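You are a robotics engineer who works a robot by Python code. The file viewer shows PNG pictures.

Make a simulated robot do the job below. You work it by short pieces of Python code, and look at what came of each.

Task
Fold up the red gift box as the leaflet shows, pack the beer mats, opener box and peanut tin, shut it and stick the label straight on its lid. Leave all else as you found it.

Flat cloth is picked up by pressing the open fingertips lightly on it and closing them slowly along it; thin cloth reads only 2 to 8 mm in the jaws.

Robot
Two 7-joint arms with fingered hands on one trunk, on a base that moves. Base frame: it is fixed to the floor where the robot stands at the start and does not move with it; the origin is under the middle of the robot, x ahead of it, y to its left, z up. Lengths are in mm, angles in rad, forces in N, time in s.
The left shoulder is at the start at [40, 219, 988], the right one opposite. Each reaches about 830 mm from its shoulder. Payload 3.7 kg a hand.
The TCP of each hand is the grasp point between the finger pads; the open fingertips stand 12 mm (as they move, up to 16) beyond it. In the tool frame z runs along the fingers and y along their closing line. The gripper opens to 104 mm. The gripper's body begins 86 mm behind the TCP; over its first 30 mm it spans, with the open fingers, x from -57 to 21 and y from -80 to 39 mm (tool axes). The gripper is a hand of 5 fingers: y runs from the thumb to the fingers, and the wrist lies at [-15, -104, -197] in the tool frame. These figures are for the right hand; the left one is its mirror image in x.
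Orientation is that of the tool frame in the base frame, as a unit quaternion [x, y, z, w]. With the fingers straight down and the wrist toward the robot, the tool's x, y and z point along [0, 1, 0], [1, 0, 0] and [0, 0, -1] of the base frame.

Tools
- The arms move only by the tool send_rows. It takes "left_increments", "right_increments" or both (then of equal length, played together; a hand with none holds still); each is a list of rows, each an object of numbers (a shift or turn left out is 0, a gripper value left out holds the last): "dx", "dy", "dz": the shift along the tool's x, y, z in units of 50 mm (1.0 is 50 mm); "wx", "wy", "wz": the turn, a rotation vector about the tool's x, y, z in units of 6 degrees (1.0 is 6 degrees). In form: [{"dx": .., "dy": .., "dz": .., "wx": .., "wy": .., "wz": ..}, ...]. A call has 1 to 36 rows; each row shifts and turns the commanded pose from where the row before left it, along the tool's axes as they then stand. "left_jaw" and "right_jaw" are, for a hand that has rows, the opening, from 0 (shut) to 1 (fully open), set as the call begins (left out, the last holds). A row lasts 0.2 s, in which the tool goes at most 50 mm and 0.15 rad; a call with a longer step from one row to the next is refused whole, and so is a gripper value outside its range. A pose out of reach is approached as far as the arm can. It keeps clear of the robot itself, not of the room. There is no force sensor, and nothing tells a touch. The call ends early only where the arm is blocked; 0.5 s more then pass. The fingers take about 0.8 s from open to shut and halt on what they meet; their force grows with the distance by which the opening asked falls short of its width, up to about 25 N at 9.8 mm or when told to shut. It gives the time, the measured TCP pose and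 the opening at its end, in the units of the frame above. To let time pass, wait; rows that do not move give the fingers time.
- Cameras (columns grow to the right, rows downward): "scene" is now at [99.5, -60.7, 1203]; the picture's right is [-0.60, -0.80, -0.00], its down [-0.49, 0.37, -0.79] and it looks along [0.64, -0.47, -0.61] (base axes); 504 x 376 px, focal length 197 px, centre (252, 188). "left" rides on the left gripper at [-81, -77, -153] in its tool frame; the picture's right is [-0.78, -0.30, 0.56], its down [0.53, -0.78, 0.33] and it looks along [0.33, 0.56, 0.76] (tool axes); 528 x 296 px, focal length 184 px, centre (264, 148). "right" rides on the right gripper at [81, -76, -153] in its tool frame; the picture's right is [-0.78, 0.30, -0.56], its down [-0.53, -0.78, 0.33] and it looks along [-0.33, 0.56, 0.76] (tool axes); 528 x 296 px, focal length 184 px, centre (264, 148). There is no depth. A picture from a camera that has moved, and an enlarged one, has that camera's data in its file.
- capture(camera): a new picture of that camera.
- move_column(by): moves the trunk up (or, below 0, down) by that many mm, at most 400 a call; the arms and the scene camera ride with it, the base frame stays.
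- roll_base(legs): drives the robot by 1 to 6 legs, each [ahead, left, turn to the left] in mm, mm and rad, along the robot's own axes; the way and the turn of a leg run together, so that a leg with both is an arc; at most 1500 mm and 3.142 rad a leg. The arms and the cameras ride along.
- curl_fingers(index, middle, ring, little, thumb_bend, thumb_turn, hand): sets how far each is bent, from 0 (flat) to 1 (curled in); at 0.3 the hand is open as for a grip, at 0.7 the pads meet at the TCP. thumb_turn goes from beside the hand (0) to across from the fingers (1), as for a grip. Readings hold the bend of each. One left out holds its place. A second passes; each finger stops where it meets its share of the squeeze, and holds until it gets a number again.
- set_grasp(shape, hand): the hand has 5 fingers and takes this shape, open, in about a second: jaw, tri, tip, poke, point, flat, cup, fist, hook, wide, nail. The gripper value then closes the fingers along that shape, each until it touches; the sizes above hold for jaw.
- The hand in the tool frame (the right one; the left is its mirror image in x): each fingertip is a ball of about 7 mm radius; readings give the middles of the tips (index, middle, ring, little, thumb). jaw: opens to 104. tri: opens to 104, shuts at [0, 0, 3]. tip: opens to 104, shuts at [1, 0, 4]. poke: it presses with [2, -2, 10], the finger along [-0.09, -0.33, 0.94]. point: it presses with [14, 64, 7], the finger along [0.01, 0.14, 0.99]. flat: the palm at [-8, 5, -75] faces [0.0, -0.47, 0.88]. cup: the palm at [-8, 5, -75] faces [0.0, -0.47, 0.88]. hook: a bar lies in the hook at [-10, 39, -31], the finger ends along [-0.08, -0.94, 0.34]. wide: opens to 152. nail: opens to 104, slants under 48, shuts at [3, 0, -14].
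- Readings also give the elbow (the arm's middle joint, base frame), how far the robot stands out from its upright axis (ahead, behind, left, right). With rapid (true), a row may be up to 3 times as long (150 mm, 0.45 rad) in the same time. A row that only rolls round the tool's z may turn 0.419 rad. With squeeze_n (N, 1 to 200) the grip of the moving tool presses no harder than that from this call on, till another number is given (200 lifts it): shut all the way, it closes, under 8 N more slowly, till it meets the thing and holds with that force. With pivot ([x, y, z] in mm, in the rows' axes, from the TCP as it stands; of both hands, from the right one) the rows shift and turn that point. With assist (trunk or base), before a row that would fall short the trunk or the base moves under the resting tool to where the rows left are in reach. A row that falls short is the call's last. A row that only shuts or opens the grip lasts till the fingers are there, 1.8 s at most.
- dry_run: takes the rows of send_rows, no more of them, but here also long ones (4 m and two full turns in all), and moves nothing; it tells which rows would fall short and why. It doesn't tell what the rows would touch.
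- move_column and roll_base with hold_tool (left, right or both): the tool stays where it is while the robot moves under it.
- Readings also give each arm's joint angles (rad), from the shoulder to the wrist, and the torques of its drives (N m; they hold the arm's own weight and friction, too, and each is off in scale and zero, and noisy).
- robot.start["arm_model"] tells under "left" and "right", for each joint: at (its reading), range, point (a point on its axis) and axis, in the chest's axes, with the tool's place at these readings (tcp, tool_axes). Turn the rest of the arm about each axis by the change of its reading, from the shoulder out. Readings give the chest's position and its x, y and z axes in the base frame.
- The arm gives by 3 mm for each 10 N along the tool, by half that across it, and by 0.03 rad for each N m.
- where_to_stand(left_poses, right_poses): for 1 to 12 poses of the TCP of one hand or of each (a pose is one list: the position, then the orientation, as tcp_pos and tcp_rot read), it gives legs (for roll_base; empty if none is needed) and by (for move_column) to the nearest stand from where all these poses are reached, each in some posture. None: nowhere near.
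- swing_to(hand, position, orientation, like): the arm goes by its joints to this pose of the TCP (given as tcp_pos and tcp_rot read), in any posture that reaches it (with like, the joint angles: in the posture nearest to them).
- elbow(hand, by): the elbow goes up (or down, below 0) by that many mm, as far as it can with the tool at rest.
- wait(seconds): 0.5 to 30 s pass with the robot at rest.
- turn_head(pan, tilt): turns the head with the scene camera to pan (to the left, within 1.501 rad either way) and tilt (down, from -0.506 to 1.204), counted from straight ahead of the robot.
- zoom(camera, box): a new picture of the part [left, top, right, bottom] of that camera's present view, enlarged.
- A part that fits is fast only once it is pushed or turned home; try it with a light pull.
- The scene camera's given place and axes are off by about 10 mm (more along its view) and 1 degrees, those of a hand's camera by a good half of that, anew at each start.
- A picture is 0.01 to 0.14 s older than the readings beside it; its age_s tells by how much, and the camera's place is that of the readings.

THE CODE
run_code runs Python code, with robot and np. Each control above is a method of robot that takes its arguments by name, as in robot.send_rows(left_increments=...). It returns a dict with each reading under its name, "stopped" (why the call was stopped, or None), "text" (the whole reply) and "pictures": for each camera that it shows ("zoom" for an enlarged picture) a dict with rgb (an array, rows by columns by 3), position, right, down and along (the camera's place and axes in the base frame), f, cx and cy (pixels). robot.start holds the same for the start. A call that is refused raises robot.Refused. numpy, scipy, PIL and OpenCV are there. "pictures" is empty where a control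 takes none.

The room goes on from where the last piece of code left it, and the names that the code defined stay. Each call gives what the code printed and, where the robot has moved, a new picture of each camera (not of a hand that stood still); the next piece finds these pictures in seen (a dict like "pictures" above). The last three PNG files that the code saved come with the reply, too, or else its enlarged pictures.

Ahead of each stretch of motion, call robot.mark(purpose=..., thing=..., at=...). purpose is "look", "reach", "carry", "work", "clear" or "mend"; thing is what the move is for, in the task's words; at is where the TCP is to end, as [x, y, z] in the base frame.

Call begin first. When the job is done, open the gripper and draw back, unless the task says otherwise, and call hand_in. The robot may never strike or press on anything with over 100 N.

Request:
begin()

```text
The code runs in /workdir/runs/start0.
time: 0.0
left_tcp_pos: [356.8, -49.8, 998.4]
left_tcp_rot: [0.707, 0.707, -0.001, 0.0]
left_width: 103.6
left_shape: jaw
left_bend: [0.3, 0.3, 0.3, 0.3, 0.3, 0.97]
left_fingertips: [[-5.8, 58.3, 2.6], [10.4, 59.0, 4.4], [28.7, 60.0, 0.0], [42.7, 56.9, -19.2], [0.0, -59.2, 1.7]]
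left_joint angles: [2.028, 0.138, -1.258, 1.887, -1.665, 1.899, -1.435]
left_joint torques: [10.57, 2.36, 5.39, -1.29, -0.96, 0.14, 0.21]
left_elbow: [320.7, 241.3, 1131.0]
right_tcp_pos: [125.3, -475.7, 929.9]
right_tcp_rot: [0.707, 0.707, 0.0, 0.0]
right_width: 103.6
right_shape: jaw
right_bend: [0.3, 0.3, 0.3, 0.3, 0.3, 0.97]
right_fingertips: [[5.9, 58.8, 3.0], [-11.5, 59.0, 3.5], [-28.7, 58.7, -0.2], [-43.4, 57.4, -18.9], [0.6, -58.5, 1.9]]
right_joint angles: [2.377, 0.257, 1.134, 2.229, 1.201, 1.78, 0.583]
right_joint torques: [5.28, -6.12, -3.4, -3.44, 0.46, 0.59, 0.01]
right_elbow: [241.5, -314.7, 1212.5]
trunk travel left (down, up): [-225.0, 246.0]
robot x, y, heading: [-0.7, 0.8, 0.0]
stands out: [433.0, 428.0, 307.0, 542.0]
chest position: [0.5, -2.3, 987.6]
chest axes: [[1.0, 0.0, -0.0004], [0.0, 1.0, 0.0016], [0.0004, -0.0016, 1.0]]
head pan, tilt: [-0.639, 0.658]
at 0 s; pictures: scene, right, left
```

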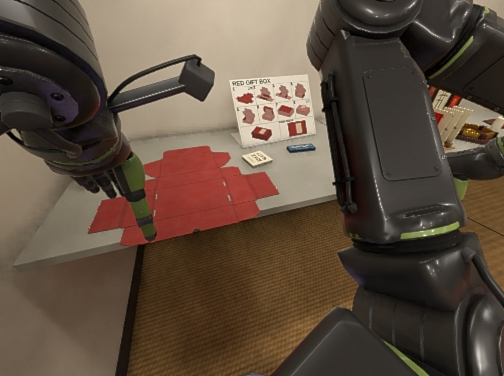

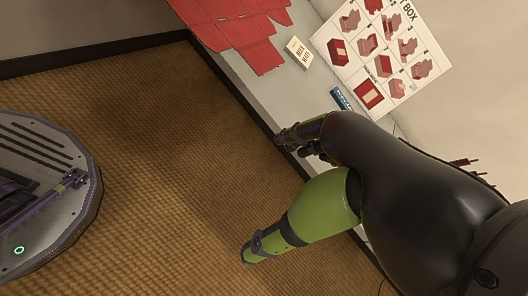

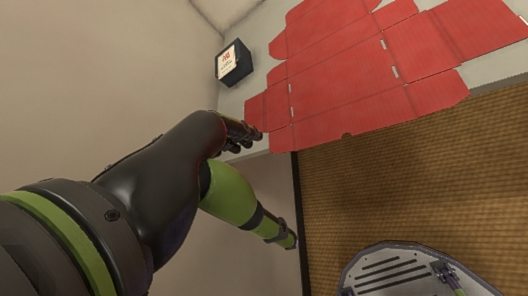

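```python
from PIL import Image
import numpy as np
print(robot.start.keys())
print(robot.start["text"] if "text" in robot.start else "")
z=robot.zoom(camera="scene", box=[222,68,324,154])
print({k:v for k,v in z['pictures']['zoom'].items() if k!='rgb'}, z['pictures']['zoom']['rgb'].shape)
Image.fromarray(z['pictures']['zoom']['rgb']).save('a.png')
z=robot.zoom(camera="right", box=[305,0,455,125])
Image.fromarray(z['pictures']['zoom']['rgb']).save('b.png')
z=robot.zoom(camera="scene", box=[70,120,330,260])
Image.fromarray(z['pictures']['zoom']['rgb']).save('c.png')
print(robot.start["arm_model"])
```

```text
dict_keys(['stopped', 'text', 'time', 'left_tcp_pos', 'left_tcp_rot', 'left_width', 'left_shape', 'left_bend', 'left_fingertips', 'left_joint angles', 'left_joint torques', 'left_elbow', 'right_tcp_pos', 'right_tcp_rot', 'right_width', 'right_shape', 'right_bend', 'right_fingertips', 'right_joint angles', 'right_joint torques', 'right_elbow', 'trunk travel left (down, up)', 'robot x, y, heading', 'stands out', 'chest position', 'chest axes', 'head pan, tilt', 'pictures', 'arm_model'])
time: 0.0
left_tcp_pos: [356.8, -49.8, 998.4]
left_tcp_rot: [0.707, 0.707, -0.001, 0.0]
left_width: 103.6
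left_shape: jaw
left_bend: [0.3, 0.3, 0.3, 0.3, 0.3, 0.97]
left_fingertips: [[-5.8, 58.3, 2.6], [10.4, 59.0, 4.4], [28.7, 60.0, 0.0], [42.7, 56.9, -19.2], [0.0, -59.2, 1.7]]
left_joint angles: [2.028, 0.138, -1.258, 1.887, -1.665, 1.899, -1.435]
left_joint torques: [10.57, 2.36, 5.39, -1.29, -0.96, 0.14, 0.21]
left_elbow: [320.7, 241.3, 1131.0]
right_tcp_pos: [125.3, -475.7, 929.9]
right_tcp_rot: [0.707, 0.707, 0.0, 0.0]
right_width: 103.6
right_shape: jaw
right_bend: [0.3, 0.3, 0.3, 0.3, 0.3, 0.97]
right_fingertips: [[5.9, 58.8, 3.0], [-11.5, 59.0, 3.5], [-28.7, 58.7, -0.2], [-43.4, 57.4, -18.9], [0.6, -58.5, 1.9]]
right_joint angles: [2.377, 0.257, 1.134, 2.229, 1.201, 1.78, 0.583]
right_joint torques: [5.28, -6.12, -3.4, -3.44, 0.46, 0.59, 0.01]
right_elbow: [241.5, -314.7, 1212.5]
trunk travel left (down, up): [-225.0, 246.0]
robot x, y, heading: [-0.7, 0.8, 0.0]
stands out: [433.0, 428.0, 307.0, 542.0]
chest position: [0.5, -2.3, 987.6]
chest axes: [[1.0, 0.0, -0.0004], [0.0, 1.0, 0.0016], [0.0004, -0.0016, 1.0]]
head pan, tilt: [-0.639, 0.658]
{'position': array([  99.5,  -60.7, 1203. ]), 'right': array([-0.596 , -0.803 , -0.0011]), 'down': array([-0.491 ,  0.3655, -0.7908]), 'along': array([ 0.6354, -0.4708, -0.6121]), 'f': 860.0, 'cx': 160.2, 'cy': 524.7, 'age_s': 0.03} (376, 504, 3)
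{'left': {'at': [2.02807, 0.13858, -1.25751, 1.88722, -1.66504, 1.89874, -1.43553], 'range': [[-1.15192, 2.96706], [-0.40143, 2.56563], [-2.56563, 2.56563], [0.03491, 2.51327], [-2.86234, 2.86234], [-2.00713, 2.00713], [-3.00197, 3.00197]], 'point': [[39.6, 152.2, 0.4], [39.6, 220.7, 0.2], [124.2, 233.9, 41.9], [321.1, 246.0, 145.7], [310.3, 154.8, 173.3], [251.8, -31.9, 209.8], [284.9, -32.0, 165.8]], 'axis': [[0.0, -1.0, 0.0016], [-0.4419, 0.0014, 0.8971], [-0.8885, -0.1389, -0.4374], [0.4586, -0.3065, -0.8341], [0.2938, 0.9381, -0.1832], [0.7918, -0.1315, 0.5965], [-0.6016, 0.0011, 0.7988]], 'slides': [False, False, False, False, False, False, False], 'tcp': [356.2, -47.3, 12.5], 'tool_axes': [[-0.002, 1.0, -0.003], [1.0, 0.002, -0.0003], [-0.0003, -0.003, -1.0]]}, 'right': {'at': [2.37644, 0.25639, 1.13377, 2.22809, 1.20009, 1.77954, 0.58311], 'range': [[-1.15192, 2.96706], [-0.40143, 2.56563], [-2.56563, 2.56563], [0.03491, 2.51327], [-2.86234, 2.86234], [-2.00713, 2.00713], [-3.00197, 3.00197]], 'point': [[39.6, -149.0, 0.8], [39.6, -217.5, 1.0], [103.4, -241.6, 67.4], [242.8, -315.2, 225.1], [174.9, -380.4, 207.2], [20.3, -487.8, 142.6], [53.4, -487.9, 98.7]], 'axis': [[0.0, -1.0, 0.0016], [0.7216, -0.0011, -0.6923], [0.6697, -0.2525, 0.6984], [0.5795, -0.4105, -0.704], [-0.7768, -0.5395, -0.3249], [0.4397, -0.8339, 0.3335], [0.6021, -0.0019, -0.7984]], 'slides': [False, False, False, False, False, False, False], 'tcp': [124.8, -473.3, -54.7], 'tool_axes': [[0.0, 1.0, -0.0024], [1.0, 0.0, 0.0003], [0.0003, -0.0024, -1.0]]}}
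at 0 s; pictures: a.png, b.png, c.png
```

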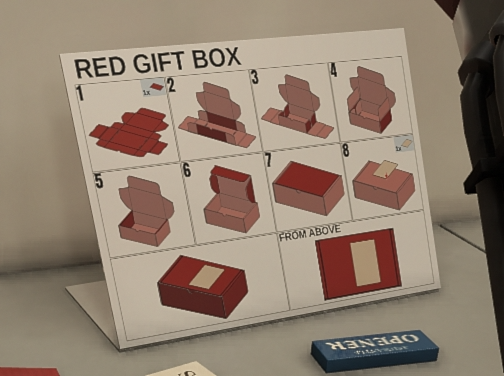

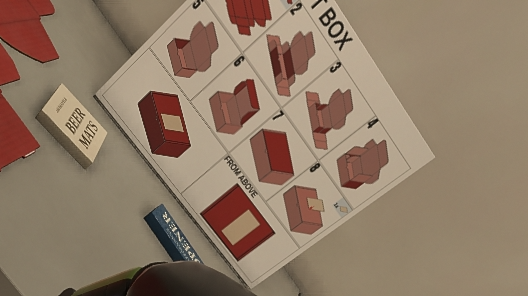

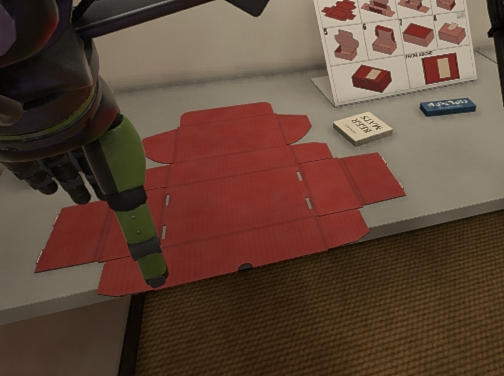

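```python
def Z(cam, box, name, scale=2):
    z=robot.zoom(camera=cam, box=box)['pictures']['zoom']
    im=Image.fromarray(z['rgb'])
    if scale!=1: im=im.resize((int(im.width*scale),int(im.height*scale)),Image.LANCZOS)
    im.save(name)
    return z
z=Z("scene",[232,83,277,115],'a.png')
z=Z("scene",[268,78,313,110],'b.png')
z=Z("scene",[236,102,316,126],'c.png')
```

```text
at 0 s; pictures: a.png, b.png, c.png
```

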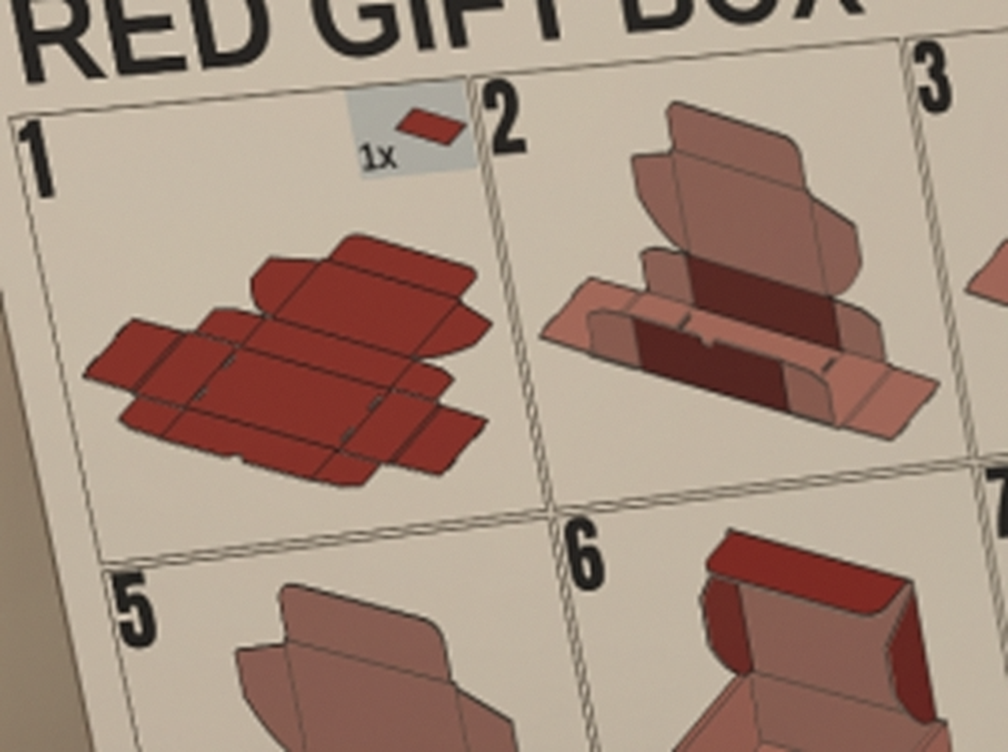

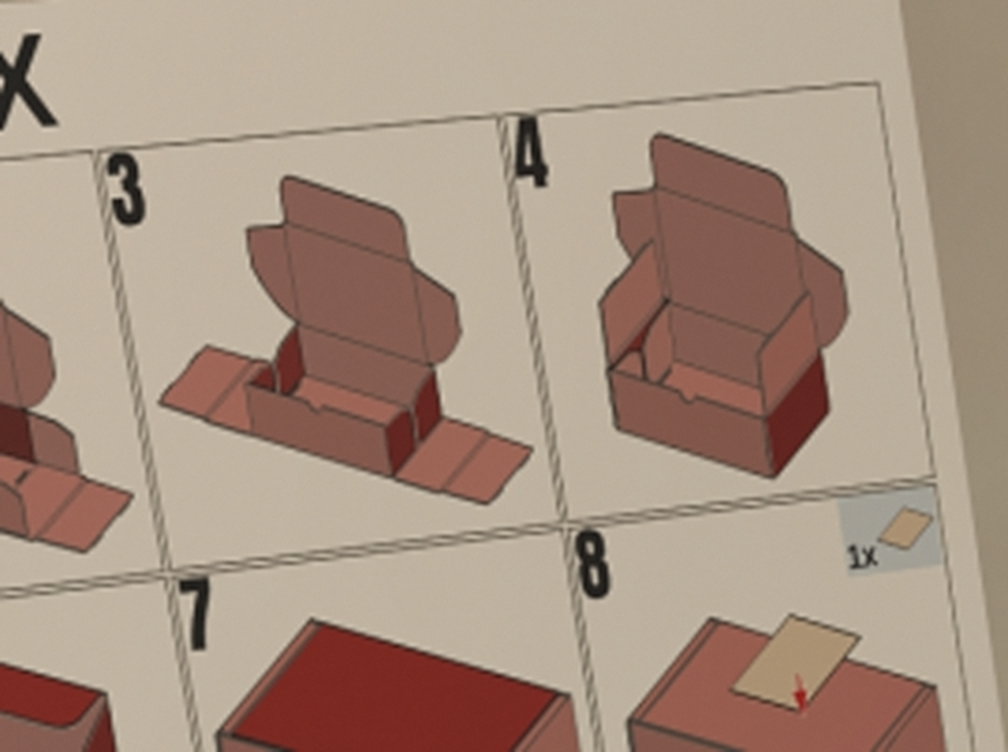

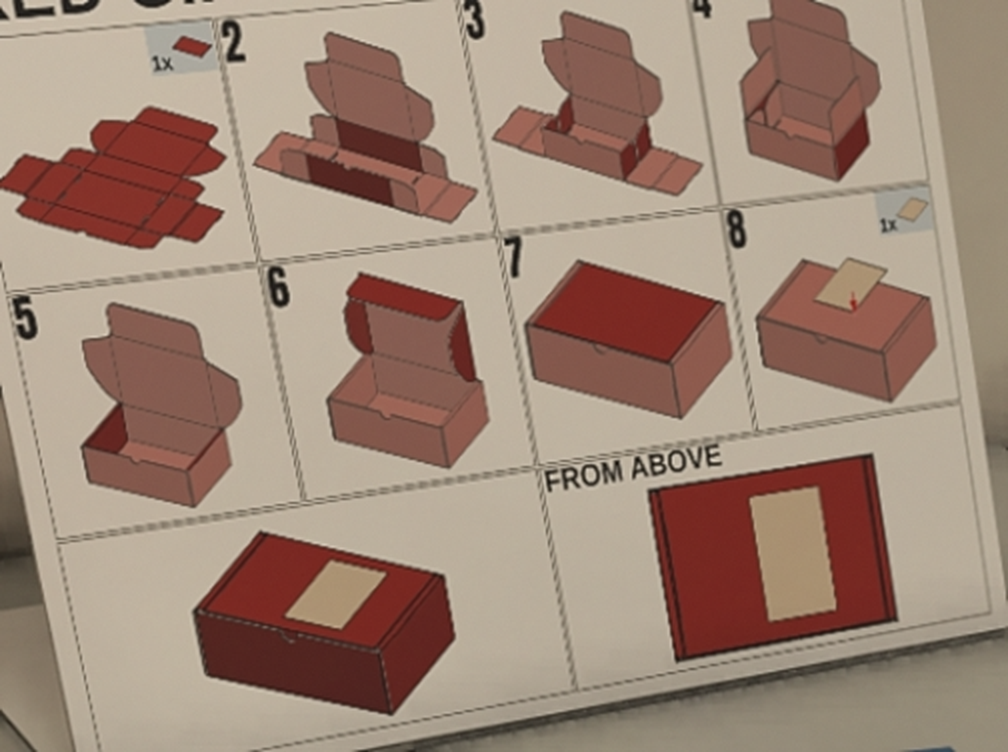

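```python
z=Z("left",[200,10,300,110],'a.png')
z=Z("left",[230,0,528,170],'b.png')
z=Z("scene",[400,60,504,180],'c.png')
```

```text
at 0 s; pictures: a.png, b.png, c.png
```

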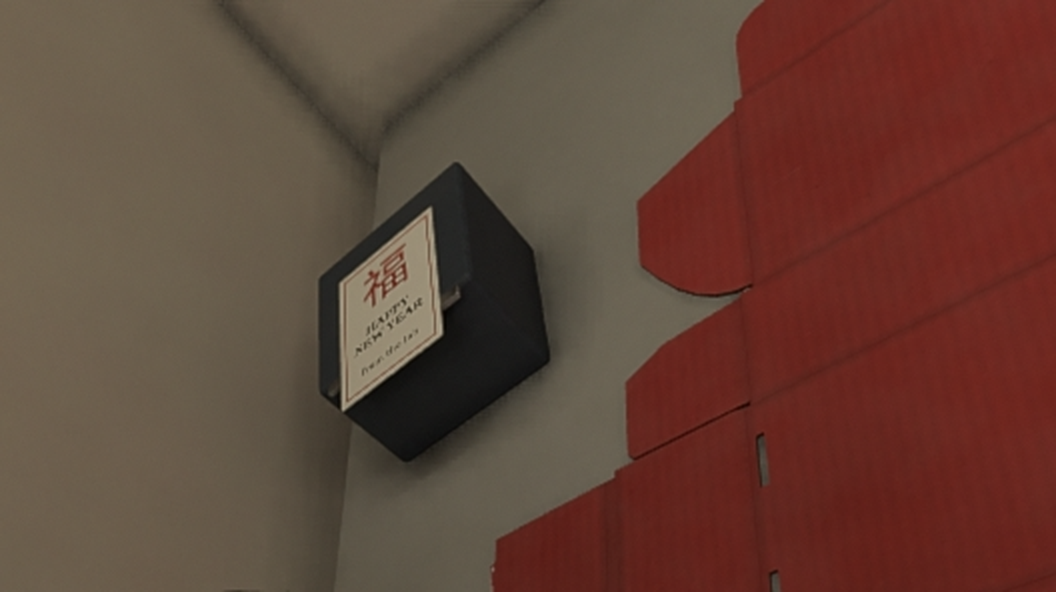

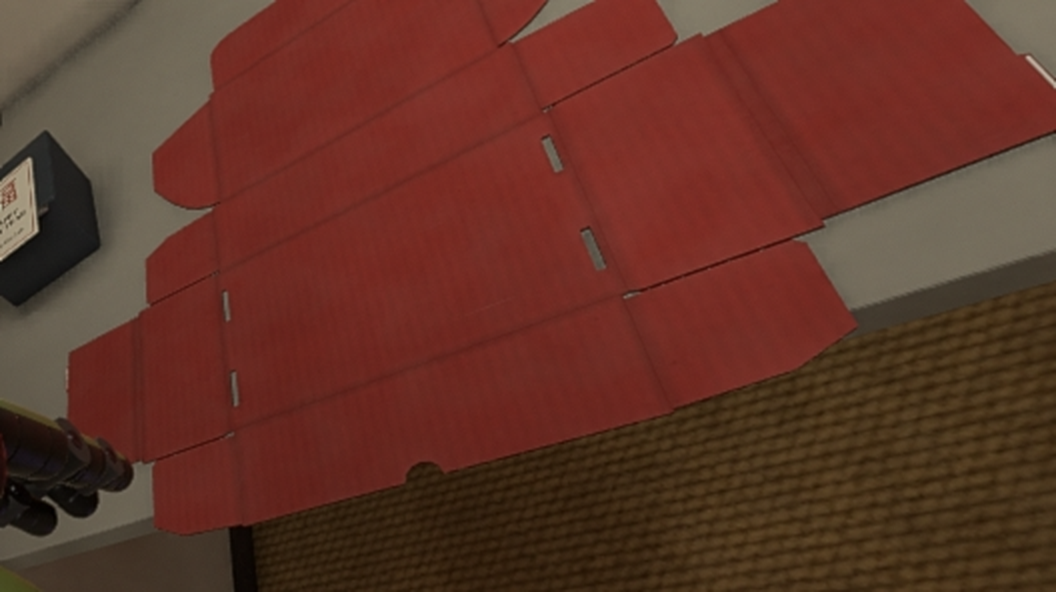

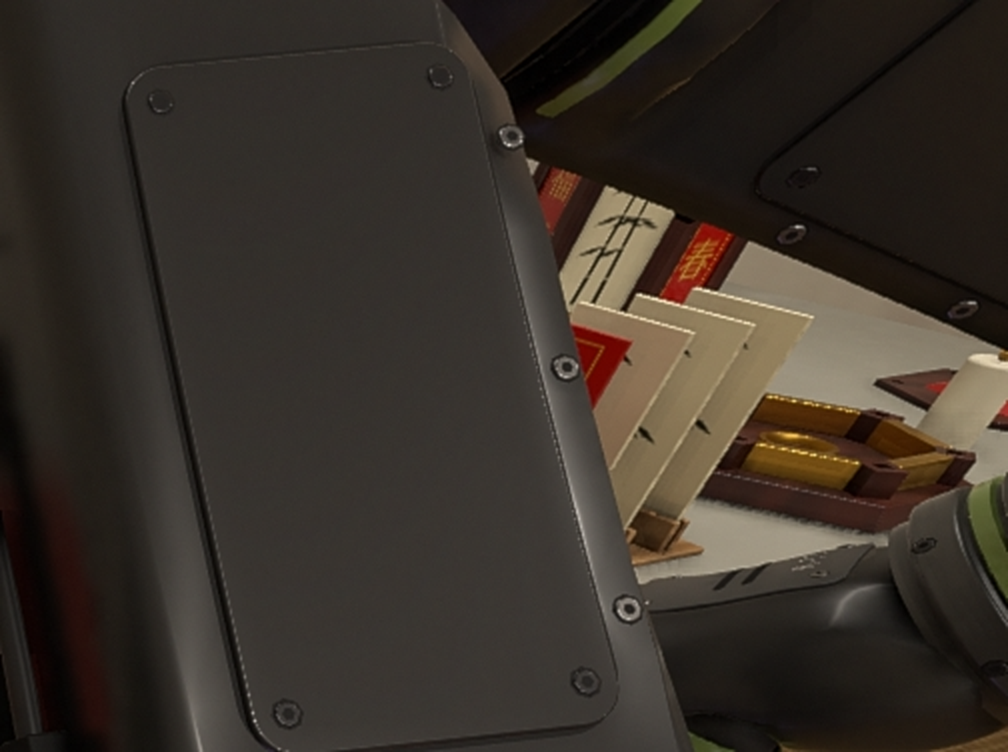

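```python
import cv2, json, pickle
from scipy.spatial.transform import Rotation as Rot
P0=robot.start['pictures']
def ray(p,u,v):
    d=np.array(p['along'])+np.array(p['right'])*(u-p['cx'])/p['f']+np.array(p['down'])*(v-p['cy'])/p['f']
    return np.array(p['position'],float), d/np.linalg.norm(d)
def onz(p,u,v,z):
    o,d=ray(p,u,v); return o+d*(z-o[2])/d[2]
def proj(p,X):
    X=np.atleast_2d(np.array(X,float))-np.array(p['position'])
    w=X@np.array(p['along'])
    return np.stack([p['cx']+p['f']*(X@np.array(p['right']))/w, p['cy']+p['f']*(X@np.array(p['down']))/w],-1)
def tri(*obs):
    A=np.zeros((3,3));b=np.zeros(3);rs=[]
    for p,u,v in obs:
        o,d=ray(p,u,v); M=np.eye(3)-np.outer(d,d); A+=M;b+=M@o; rs.append((o,M))
    X=np.linalg.solve(A,b)
    return X,[round(float(np.linalg.norm(M@(X-o))),1) for o,M in rs]
np.set_printoptions(precision=1,suppress=True)
zs=Z("scene",[130,135,290,255],'a.png')
zl=Z("left",[240,0,528,162],'b.png')
zr=Z("right",[150,0,370,124],'c.png')
for k in P0: print(k,{a:b for a,b in P0[k].items() if a!='rgb'})
for z in (zs,zl,zr): print({a:b for a,b in z.items() if a!='rgb'},z['rgb'].shape)
```

```text
scene {'position': array([  99.5,  -60.7, 1203. ]), 'right': array([-0.6, -0.8, -0. ]), 'down': array([-0.5,  0.4, -0.8]), 'along': array([ 0.6, -0.5, -0.6]), 'f': 196.7, 'cx': 252.0, 'cy': 188.0, 'age_s': 0.03}
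right {'position': array([  48.9, -395.1, 1084.8]), 'right': array([ 0.3, -0.8,  0.6]), 'down': array([-0.8, -0.5, -0.3]), 'along': array([ 0.6, -0.3, -0.8]), 'f': 183.5, 'cx': 264.0, 'cy': 148.0, 'age_s': 0.023}
left {'position': array([ 283.2, -132.8, 1152.1]), 'right': array([-0.3, -0.8, -0.6]), 'down': array([-0.8,  0.5, -0.3]), 'along': array([ 0.6,  0.3, -0.8]), 'f': 183.5, 'cx': 264.0, 'cy': 148.0, 'age_s': 0.028}
{'position': array([  99.5,  -60.7, 1203. ]), 'right': array([-0.6, -0.8, -0. ]), 'down': array([-0.5,  0.4, -0.8]), 'along': array([ 0.6, -0.5, -0.6]), 'f': 616.3, 'cx': 383.6, 'cy': 166.1, 'age_s': 0.03} (376, 504, 3)
{'position': array([ 283.2, -132.8, 1152.1]), 'right': array([-0.3, -0.8, -0.6]), 'down': array([-0.8,  0.5, -0.3]), 'along': array([ 0.6,  0.3, -0.8]), 'f': 335.3, 'cx': 45.6, 'cy': 270.4, 'age_s': 0.028} (296, 528, 3)
{'position': array([  48.9, -395.1, 1084.8]), 'right': array([ 0.3, -0.8,  0.6]), 'down': array([-0.8, -0.5, -0.3]), 'along': array([ 0.6, -0.3, -0.8]), 'f': 438.0, 'cx': 273.5, 'cy': 353.3, 'age_s': 0.023} (296, 528, 3)
at 0 s; pictures: a.png, b.png, c.png
```

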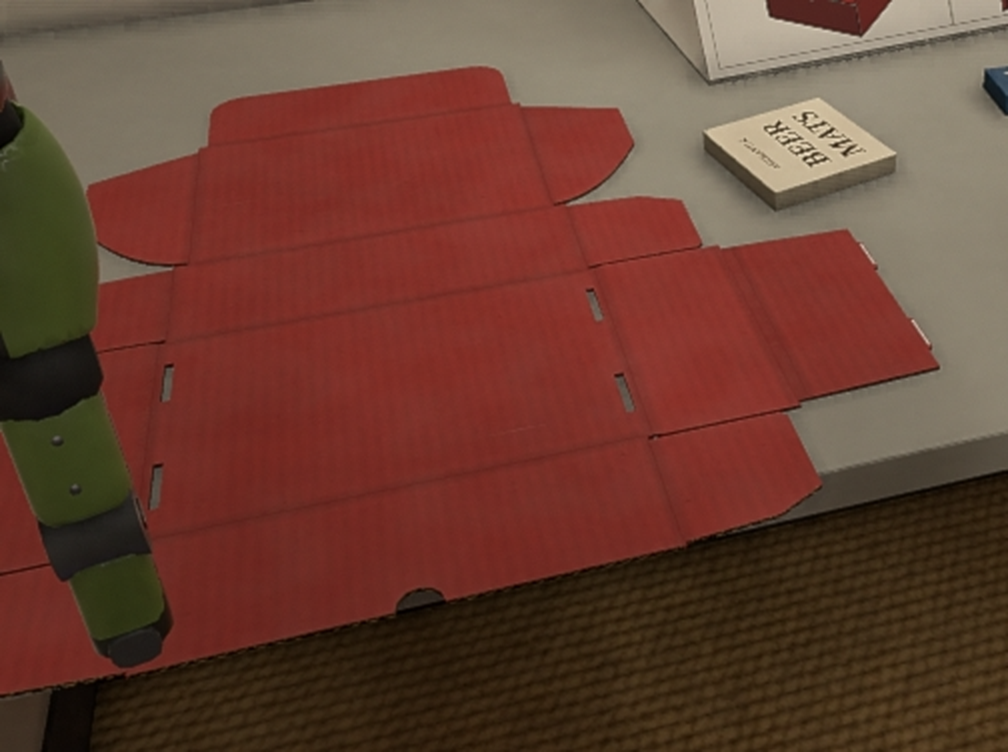

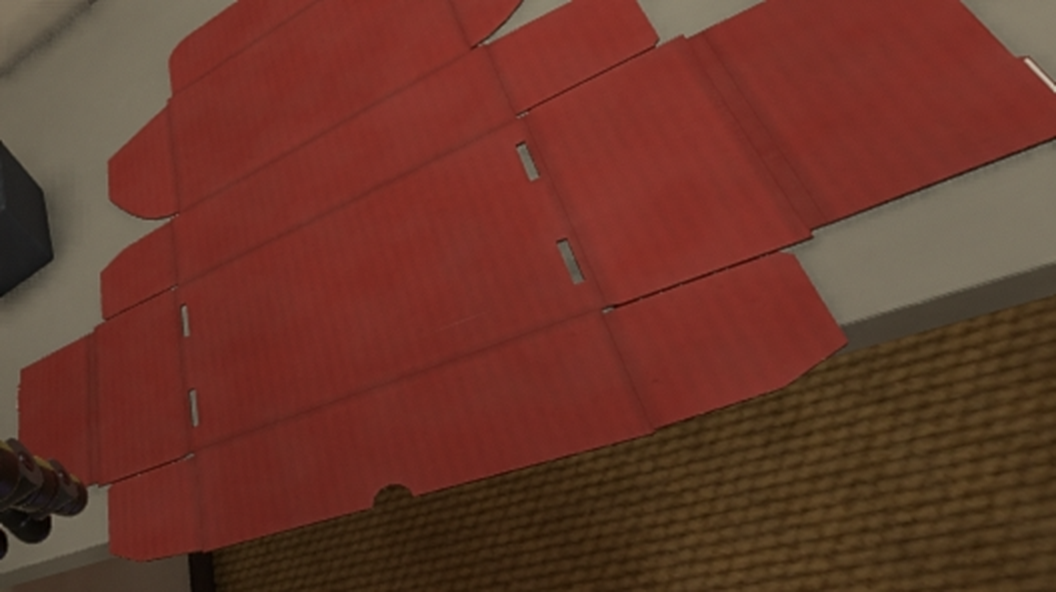

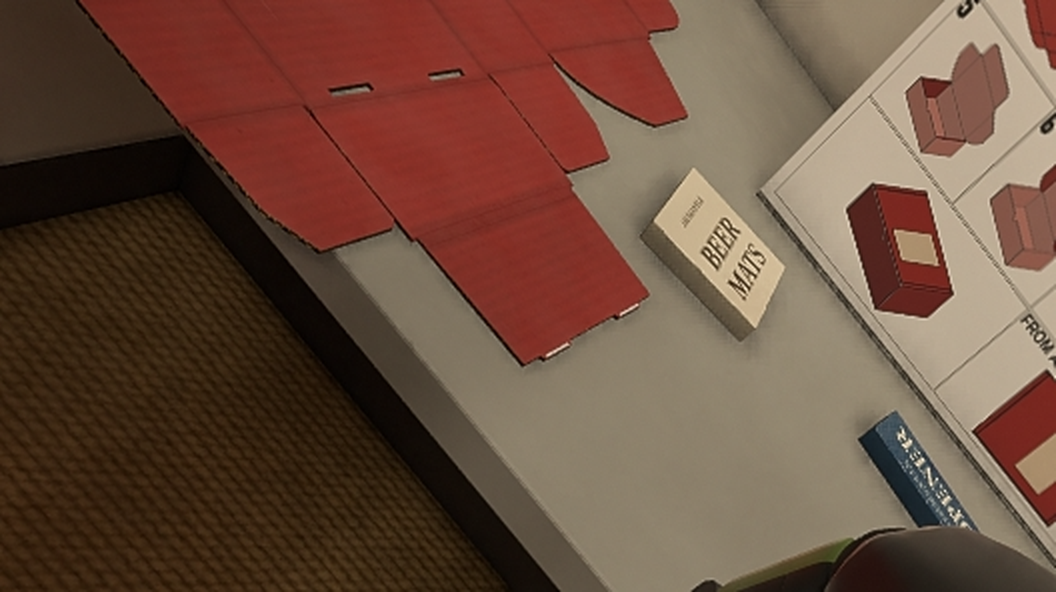

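```python
def T(*obs): return tri(*[(p,u/2,v/2) for p,u,v in obs])
print('slotR far',T((zs,594,305),(zl,527,161),(zr,446,75)))
print('slotR near',T((zs,624,393),(zl,570,261),(zr,350,91)))
print('slotL far',T((zs,167,383),(zl,185,320)))
print('slotL near',T((zs,155,486),(zl,194,408)))
print('ear corner',T((zs,821,487),(zl,847,342),(zr,320,251)))
print('ear corner2',T((zs,788,413),(zl,793,254),(zr,391,229)))
print('inner near',T((zs,939,367),(zr,524,364)))
print('inner far',T((zs,848,230),(zr,649,296)))
print('back ear',T((zs,701,245),(zl,657,42),(zr,566,171)))
print('wing',T((zs,618,109),(zr,688,118)))
print('mat',T((zs,704,132),(zr,695,168)),T((zs,895,155),(zr,754,327)),T((zs,776,193),(zr,653,221)),T((zs,817,97),(zr,784,262)))
```

```text
slotR far (array([ 606.8, -319.7,  783.6]), [5.7, 5.1, 1.7])
slotR near (array([ 529.9, -292.6,  783.8]), [5.9, 4.4, 1.8])
slotL far (array([ 654.3, -104.7,  804.5]), [5.2, 5.2])
slotL near (array([581.6, -79.6, 805.5]), [5.3, 5.3])
ear corner (array([ 416.8, -332.9,  782.6]), [5.4, 3.6, 2.2])
ear corner2 (array([ 465.6, -350.4,  783.4]), [6.8, 4.1, 2.9])
inner near (array([ 460.8, -445.1,  774.9]), [1.7, 1.7])
inner far (array([ 598.1, -494.1,  774.6]), [0.5, 0.5])
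back ear (array([ 624. , -405.1,  781.7]), [5.7, 5.6, 2.4])
wing (array([ 827.4, -462.7,  774.9]), [0.3, 0.3])
mat (array([ 739.5, -480.5,  789.2]), [1.1, 1.1]) (array([ 639.3, -569. ,  786.3]), [0.9, 0.9]) (array([ 642.8, -470.5,  789.2]), [0.1, 0.1]) (array([ 730.9, -574. ,  791.3]), [1.3, 1.3])
at 0 s; pictures: none, as the robot has not moved
```

```python
def zoomp(cam,box):
    return robot.zoom(camera=cam, box=[float(b) for b in box])['pictures']['zoom']
def rect(pics,org,ang,ur,vr,z,res=1.0):
    # top view: image up = heading ang, image right = to the right
    a=np.array([np.cos(ang),np.sin(ang),0]); l=np.array([-np.sin(ang),np.cos(ang),0])
    us=np.arange(ur[1],ur[0],-res); vs=np.arange(vr[1],vr[0],-res)
    U,V=np.meshgrid(us,vs,indexing='ij')
    X=np.array([org[0],org[1],z])+U[...,None]*a+V[...,None]*l
    out=np.zeros(U.shape+(3,),np.uint8)
    for p in pics:
        uv=proj(p,X.reshape(-1,3)).reshape(U.shape+(2,)).astype(np.float32)-0.5
        w=((X-np.array(p['position']))@np.array(p['along']))>0
        h,wd=p['rgb'].shape[:2]
        m=w&(uv[...,0]>=0)&(uv[...,0]<wd-1)&(uv[...,1]>=0)&(uv[...,1]<h-1)
        im=cv2.remap(np.ascontiguousarray(p['rgb']),uv[...,0],uv[...,1],cv2.INTER_CUBIC)
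        out[m]=im[m]
    return out
def grid(im,ur,vr,res,step=50):
    im=im.copy()
    for u in np.arange(np.ceil(ur[0]/step)*step,ur[1],step):
        y=int((ur[1]-u)/res); cv2.line(im,(0,y),(12,y),(255,255,0),1); cv2.putText(im,str(int(u)),(14,y+4),0,0.4,(255,255,0),1)
        for v in np.arange(np.ceil(vr[0]/step)*step,vr[1],step):
            x=int((vr[1]-v)/res); cv2.circle(im,(x,y),1,(0,255,255),-1)
    for v in np.arange(np.ceil(vr[0]/step)*step,vr[1],step):
        x=int((vr[1]-v)/res); cv2.line(im,(x,0),(x,12),(255,255,0),1); cv2.putText(im,str(int(v)),(x-12,24),0,0.4,(255,255,0),1)
    return im
S0=[P0['scene']]+[zoomp('scene',[x,y,x+100,y+75]) for x in (70,160,250) for y in (120,185)]
L0=[P0['left']]+[zoomp('left',[x,y,x+128,y+72]) for x in (190,300,400) for y in (0,50,100)]
R0=[P0['right']]+[zoomp('right',[x,y,x+128,y+72]) for x in (150,260) for y in (0,60)]
ur=(-250,500);vr=(-700,550)
for nm,pp in (('a',S0),('b',L0),('c',R0)):
    Image.fromarray(grid(rect(pp,(600,-195),-0.344,ur,vr,775,1.0),ur,vr,1.0)).save(nm+'.png')
```

```text
at 0 s; pictures: a.png, b.png, c.png
```

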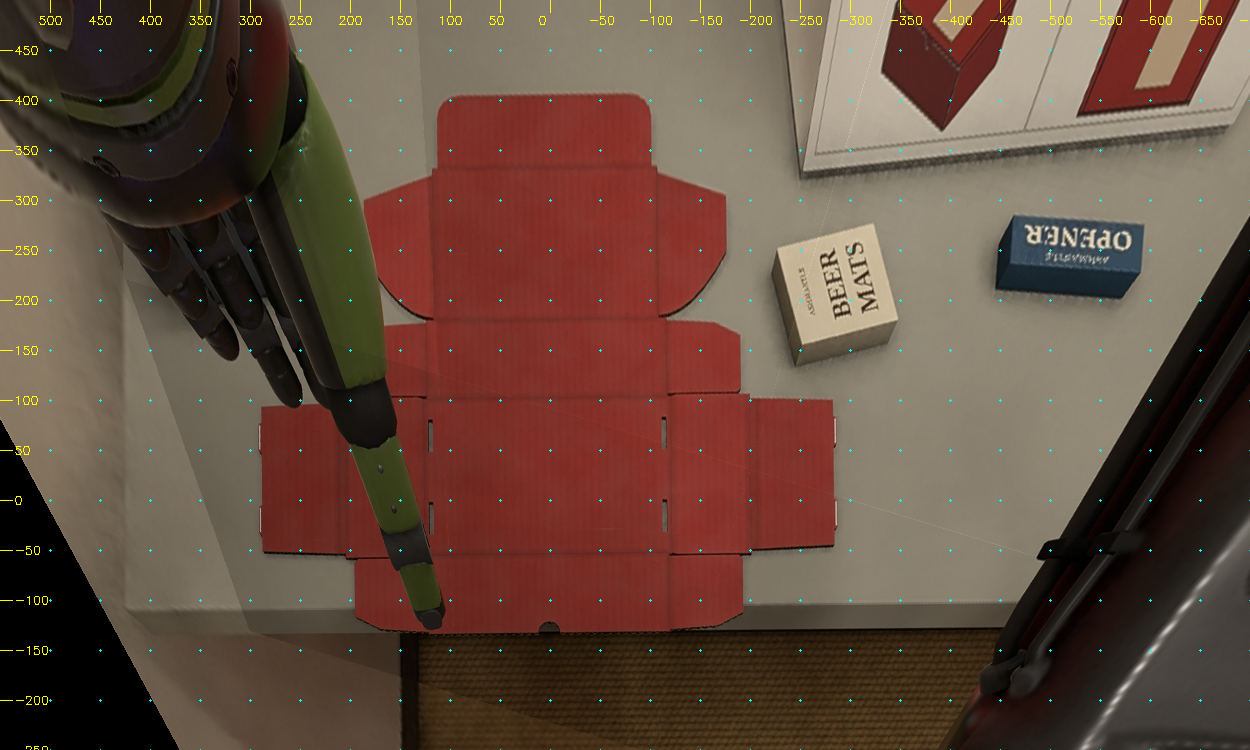

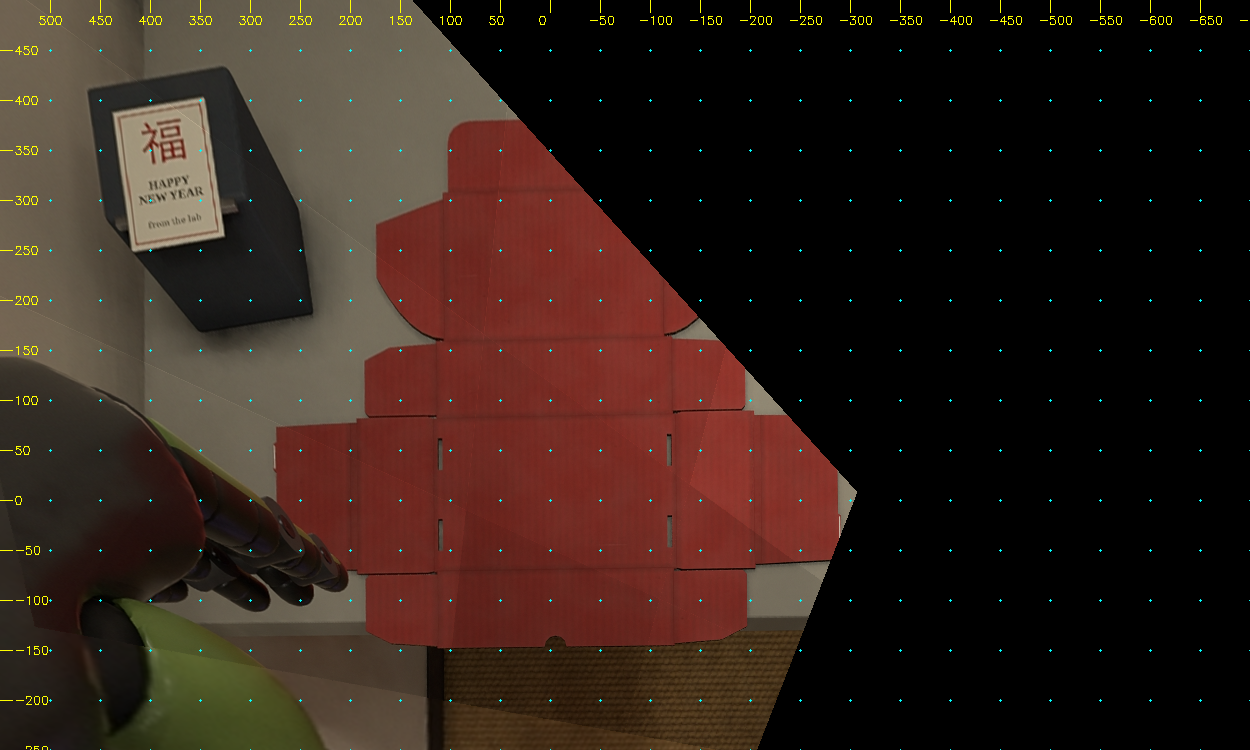

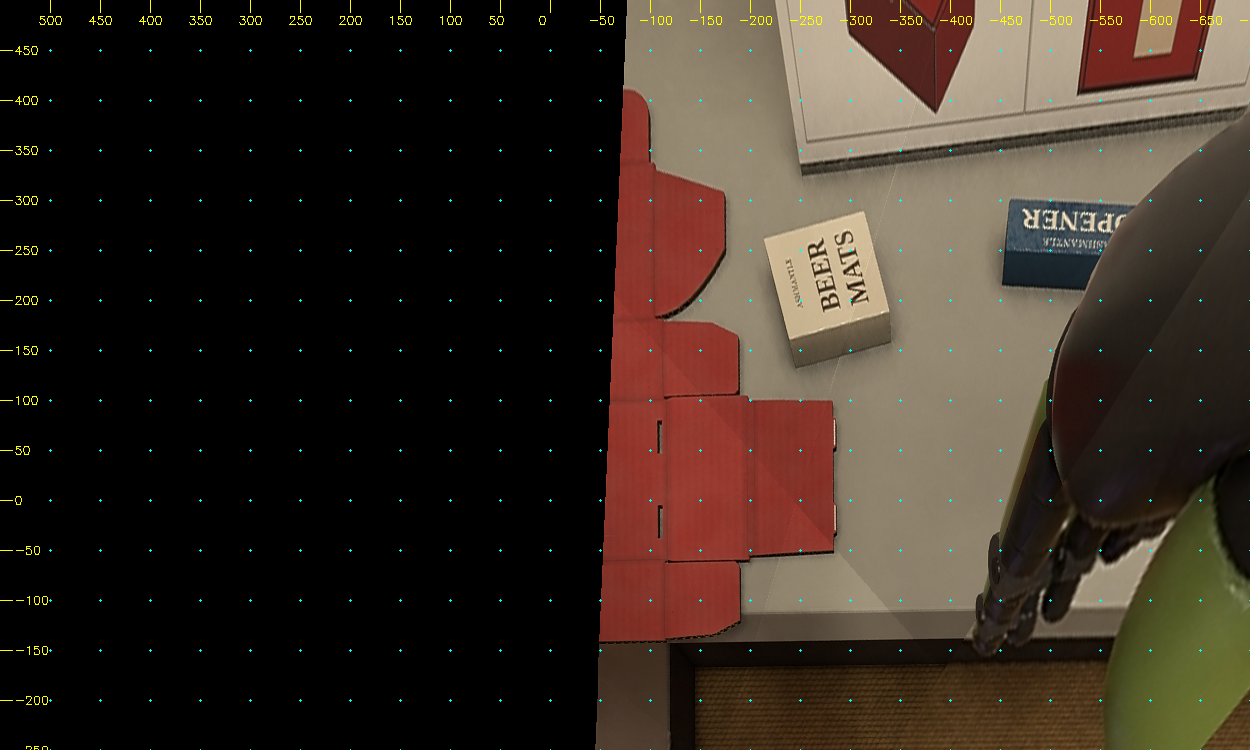

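```python
z=Z("right",[235,45,323,95],'a.png')
z=Z("right",[225,50,313,100],'b.png')
z=Z("right",[260,0,348,50],'b.png')
z=Z("left",[240,45,328,95],'c.png')
```

```text
at 0 s; pictures: a.png, b.png, c.png
```

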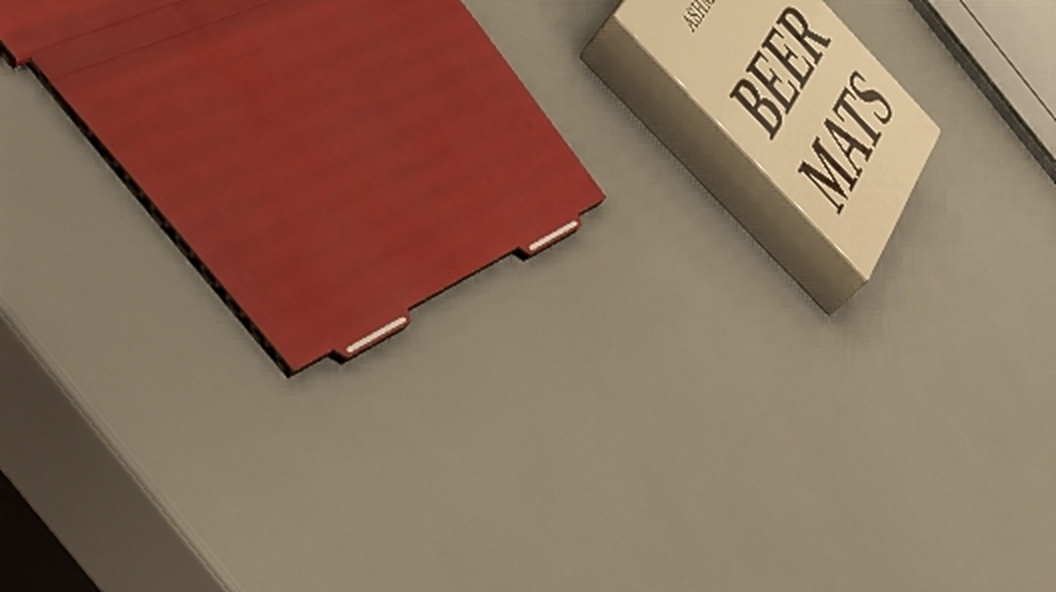

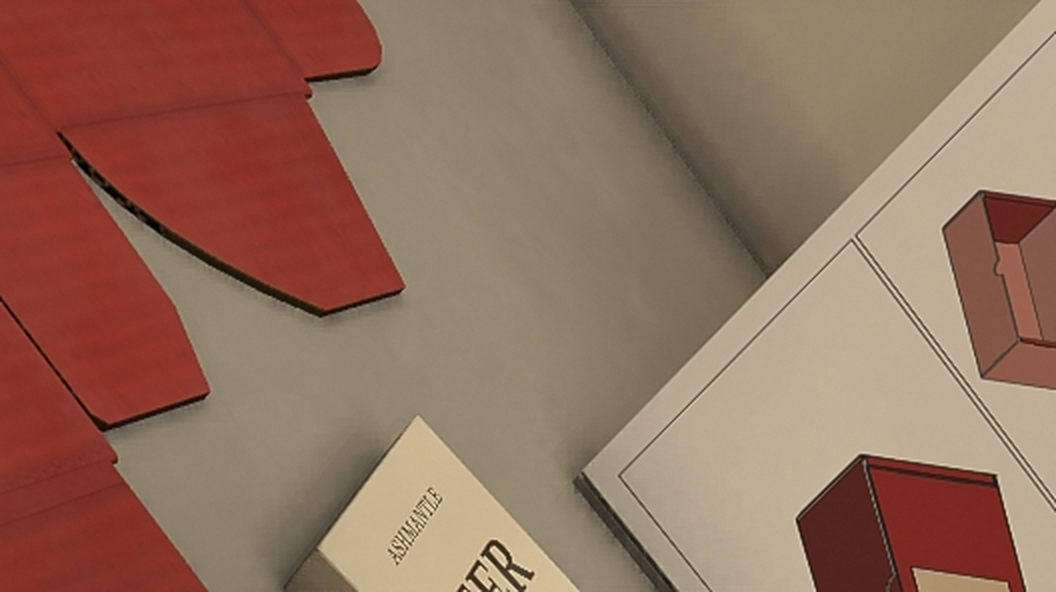

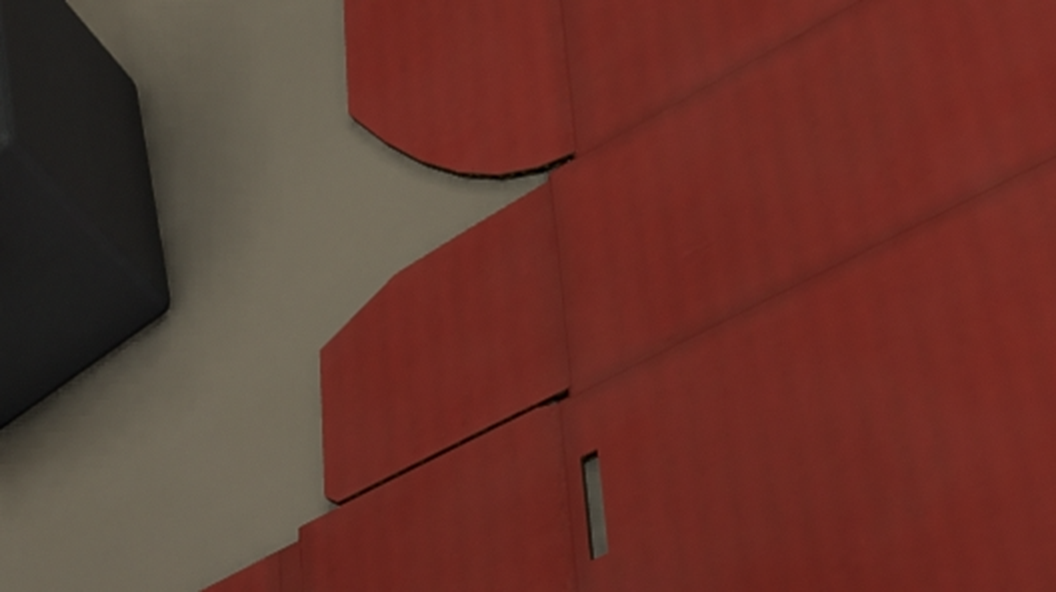

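```python
import time
AM=robot.start['arm_model']
def fk(hand,q,all_=False):
    m=AM[hand]; R=np.eye(3); t=np.zeros(3); pts=[];axs=[]
    for i in range(7):
        a=np.array(m['axis'][i]); a=a/np.linalg.norm(a); p=np.array(m['point'][i])
        pts.append(R@p+t); axs.append(R@a)
        Ri=Rot.from_rotvec(a*(q[i]-m['at'][i])).as_matrix()
        t=t+R@(p-Ri@p); R=R@Ri
    P=R@np.array(m['tcp'])+t; O=R@np.array(m['tool_axes']).T
    return (P,O,np.array(pts),np.array(axs)) if all_ else (P,O)
for h in ('left','right'):
    P,O,pts,axs=fk(h,[0,0,0,0,0,0,0],True)
    print(h,P,'\n',np.round(O,2).tolist(),'\n',pts,'\n',np.round(axs,2).tolist())
    P,O,pts,axs=fk(h,AM[h]['at'],True)
    print('in tool',(pts-P)@O, np.round(axs@O,2).tolist())
print([m for m in dir(robot) if not m.startswith('_')])
```

```text
left [   4.4  204.5 -830.2] 
 [[0.0, 0.8, -0.6], [1.0, -0.0, -0.0], [-0.0, -0.6, -0.8]] 
 [[  39.6  152.2    0.4]
 [  39.5  220.7    0.3]
 [  39.6  220.5  -94.9]
 [  59.6  220.2 -316.9]
 [  39.6  220.1 -410.7]
 [  39.7  219.8 -609.7]
 [  39.7  219.7 -664.8]] 
 [[0.0, -1.0, 0.0], [1.0, -0.0, 0.0], [-0.0, 0.0, 1.0], [-0.0, -1.0, 0.0], [-0.0, 0.0, 1.0], [-0.0, -1.0, 0.0], [-0.0, 0.0, 1.0]]
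in tool [[ 200.2 -316.2   11.6]
 [ 268.7 -316.1   11.6]
 [ 281.6 -231.4  -30.2]
 [ 293.   -34.6 -134.1]
 [ 201.7  -45.5 -161.4]
 [  15.  -104.4 -197.3]
 [  15.   -71.3 -153.3]] [[-1.0, -0.0, 0.0], [-0.0, -0.44, -0.9], [-0.14, -0.89, 0.44], [-0.3, 0.46, 0.83], [0.94, 0.3, 0.18], [-0.13, 0.79, -0.6], [-0.0, -0.6, -0.8]]
right [   4.6 -204.  -829.6] 
 [[0.0, 0.8, -0.6], [1.0, -0.0, -0.0], [-0.0, -0.6, -0.8]] 
 [[  39.6 -149.     0.8]
 [  39.7 -217.5    0.8]
 [  39.6 -217.7  -94.3]
 [  59.7 -218.  -316.4]
 [  39.9 -218.2 -410.1]
 [  39.9 -218.6 -609.2]
 [  39.9 -218.7 -664.1]] 
 [[0.0, -1.0, 0.0], [-1.0, 0.0, -0.0], [0.0, -0.0, -1.0], [-0.0, -1.0, 0.0], [0.0, -0.0, -1.0], [0.0, -1.0, 0.0], [0.0, -0.0, -1.0]]
in tool [[ 324.2  -85.2  -56.3]
 [ 255.7  -85.2  -56.3]
 [ 231.4  -21.4 -122.7]
 [ 157.4  118.1 -280.1]
 [  92.3   50.2 -262.1]
 [ -15.  -104.4 -197.3]
 [ -15.   -71.4 -153.4]] [[-1.0, 0.0, 0.0], [0.0, 0.72, 0.69], [-0.25, 0.67, -0.7], [-0.41, 0.58, 0.71], [-0.54, -0.78, 0.33], [-0.83, 0.44, -0.33], [0.0, 0.6, 0.8]]
['Refused', 'start']
at 0 s; pictures: none, as the robot has not moved
```

```python
ST=dict(robot.start)
LOG=[]
def upd(r):
    global ST
    for k,v in r.items():
        if k not in('pictures','text'): ST[k]=v
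    LOG.append({k:v for k,v in r.items() if k not in('pictures','text')})
    if r.get('stopped'): print('STOPPED:',r['stopped'])
    return r
def leg_to(x,y,h):
    x0,y0,h0=ST['robot x, y, heading']
    d=np.array([x-x0,y-y0]); c,s=np.cos(h0),np.sin(h0); d=np.array([c*d[0]+s*d[1],-s*d[0]+c*d[1]]); th=h-h0
    if abs(th)<1e-4: V=np.eye(2)
    else: V=np.array([[np.sin(th),-(1-np.cos(th))],[1-np.cos(th),np.sin(th)]])/th
    a=np.linalg.solve(V,d); return [float(a[0]),float(a[1]),float(th)]
robot.mark(purpose="reach",thing="red gift box blank",at=[455,-270,1200])
r=upd(robot.roll_base(legs=[leg_to(134,-102,-0.344)]))
r=upd(robot.move_column(by=200))
r=upd(robot.turn_head(pan=-0.1,tilt=0.85))
print(r['text'])
```

```text
time: 6.3
left_tcp_pos: [454.8, -271.5, 1198.9]
left_tcp_rot: [0.817, 0.577, 0.0, -0.001]
left_width: 103.8
left_shape: jaw
left_bend: [0.3, 0.3, 0.3, 0.3, 0.3, 0.97]
left_fingertips: [[-5.8, 58.3, 2.6], [10.4, 59.0, 4.4], [28.7, 60.0, 0.0], [42.7, 56.9, -19.2], [0.0, -59.2, 1.7]]
left_joint angles: [2.028, 0.14, -1.253, 1.885, -1.663, 1.902, -1.438]
left_joint torques: [10.82, 1.73, 5.6, -0.82, -0.99, 0.17, 0.18]
left_elbow: [519.4, 18.5, 1333.7]
right_tcp_pos: [93.4, -594.6, 1130.6]
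right_tcp_rot: [0.818, 0.575, 0.0, -0.001]
right_width: 103.6
right_shape: jaw
right_bend: [0.3, 0.3, 0.3, 0.3, 0.3, 0.97]
right_fingertips: [[5.9, 58.8, 3.0], [-11.5, 59.0, 3.5], [-28.7, 58.7, -0.2], [-43.4, 57.4, -18.9], [0.6, -58.5, 1.9]]
right_joint angles: [2.379, 0.255, 1.133, 2.225, 1.199, 1.78, 0.588]
right_joint torques: [5.28, -5.8, -3.5, -3.35, 0.43, 0.61, 0.0]
right_elbow: [259.3, -483.1, 1410.8]
trunk travel left (down, up): [-425.0, 46.0]
robot x, y, heading: [136.6, -106.6, -0.347]
stands out: [434.0, 328.0, 307.0, 543.0]
chest position: [137.0, -105.2, 1185.8]
chest axes: [[0.9412, -0.3378, -0.0012], [0.3378, 0.9412, 0.0016], [0.0006, -0.002, 1.0]]
head pan, tilt: [-0.099, 0.85]
at 6 s; pictures: scene, right, left
```

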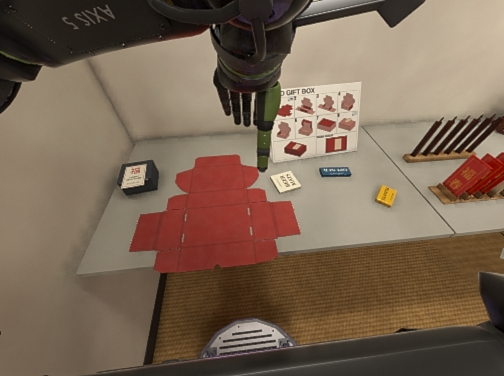

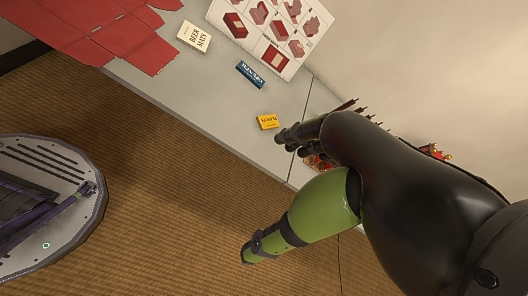

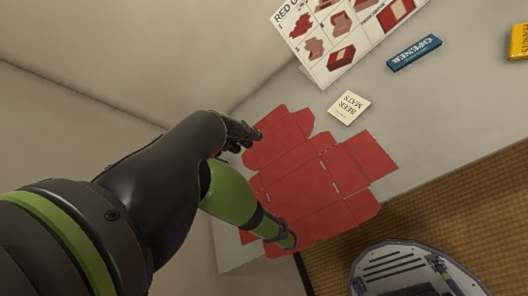

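```python
S1=[seen['scene']]+[zoomp('scene',[x,y,x+100,y+75]) for x in (110,200,310) for y in (145,205)]
L1=[seen['left']]+[zoomp('left',[x,y,x+128,y+72]) for x in (230,310) for y in (80,135,190)]+[zoomp('left',[380,15,528,98])]
R1=[seen['right']]+[zoomp('right',[x,y,x+128,y+72]) for x in (20,100,200) for y in (0,40)]+[zoomp('right',[220,90,348,162])]
ur=(-200,450);vr=(-750,450)
for nm,pp in (('a',S1),('b',L1),('c',R1)):
    Image.fromarray(grid(rect(pp,(600,-195),-0.344,ur,vr,775,1.0),ur,vr,1.0)).save(nm+'.png')
```

```text
at 6 s; pictures: a.png, b.png, c.png
```

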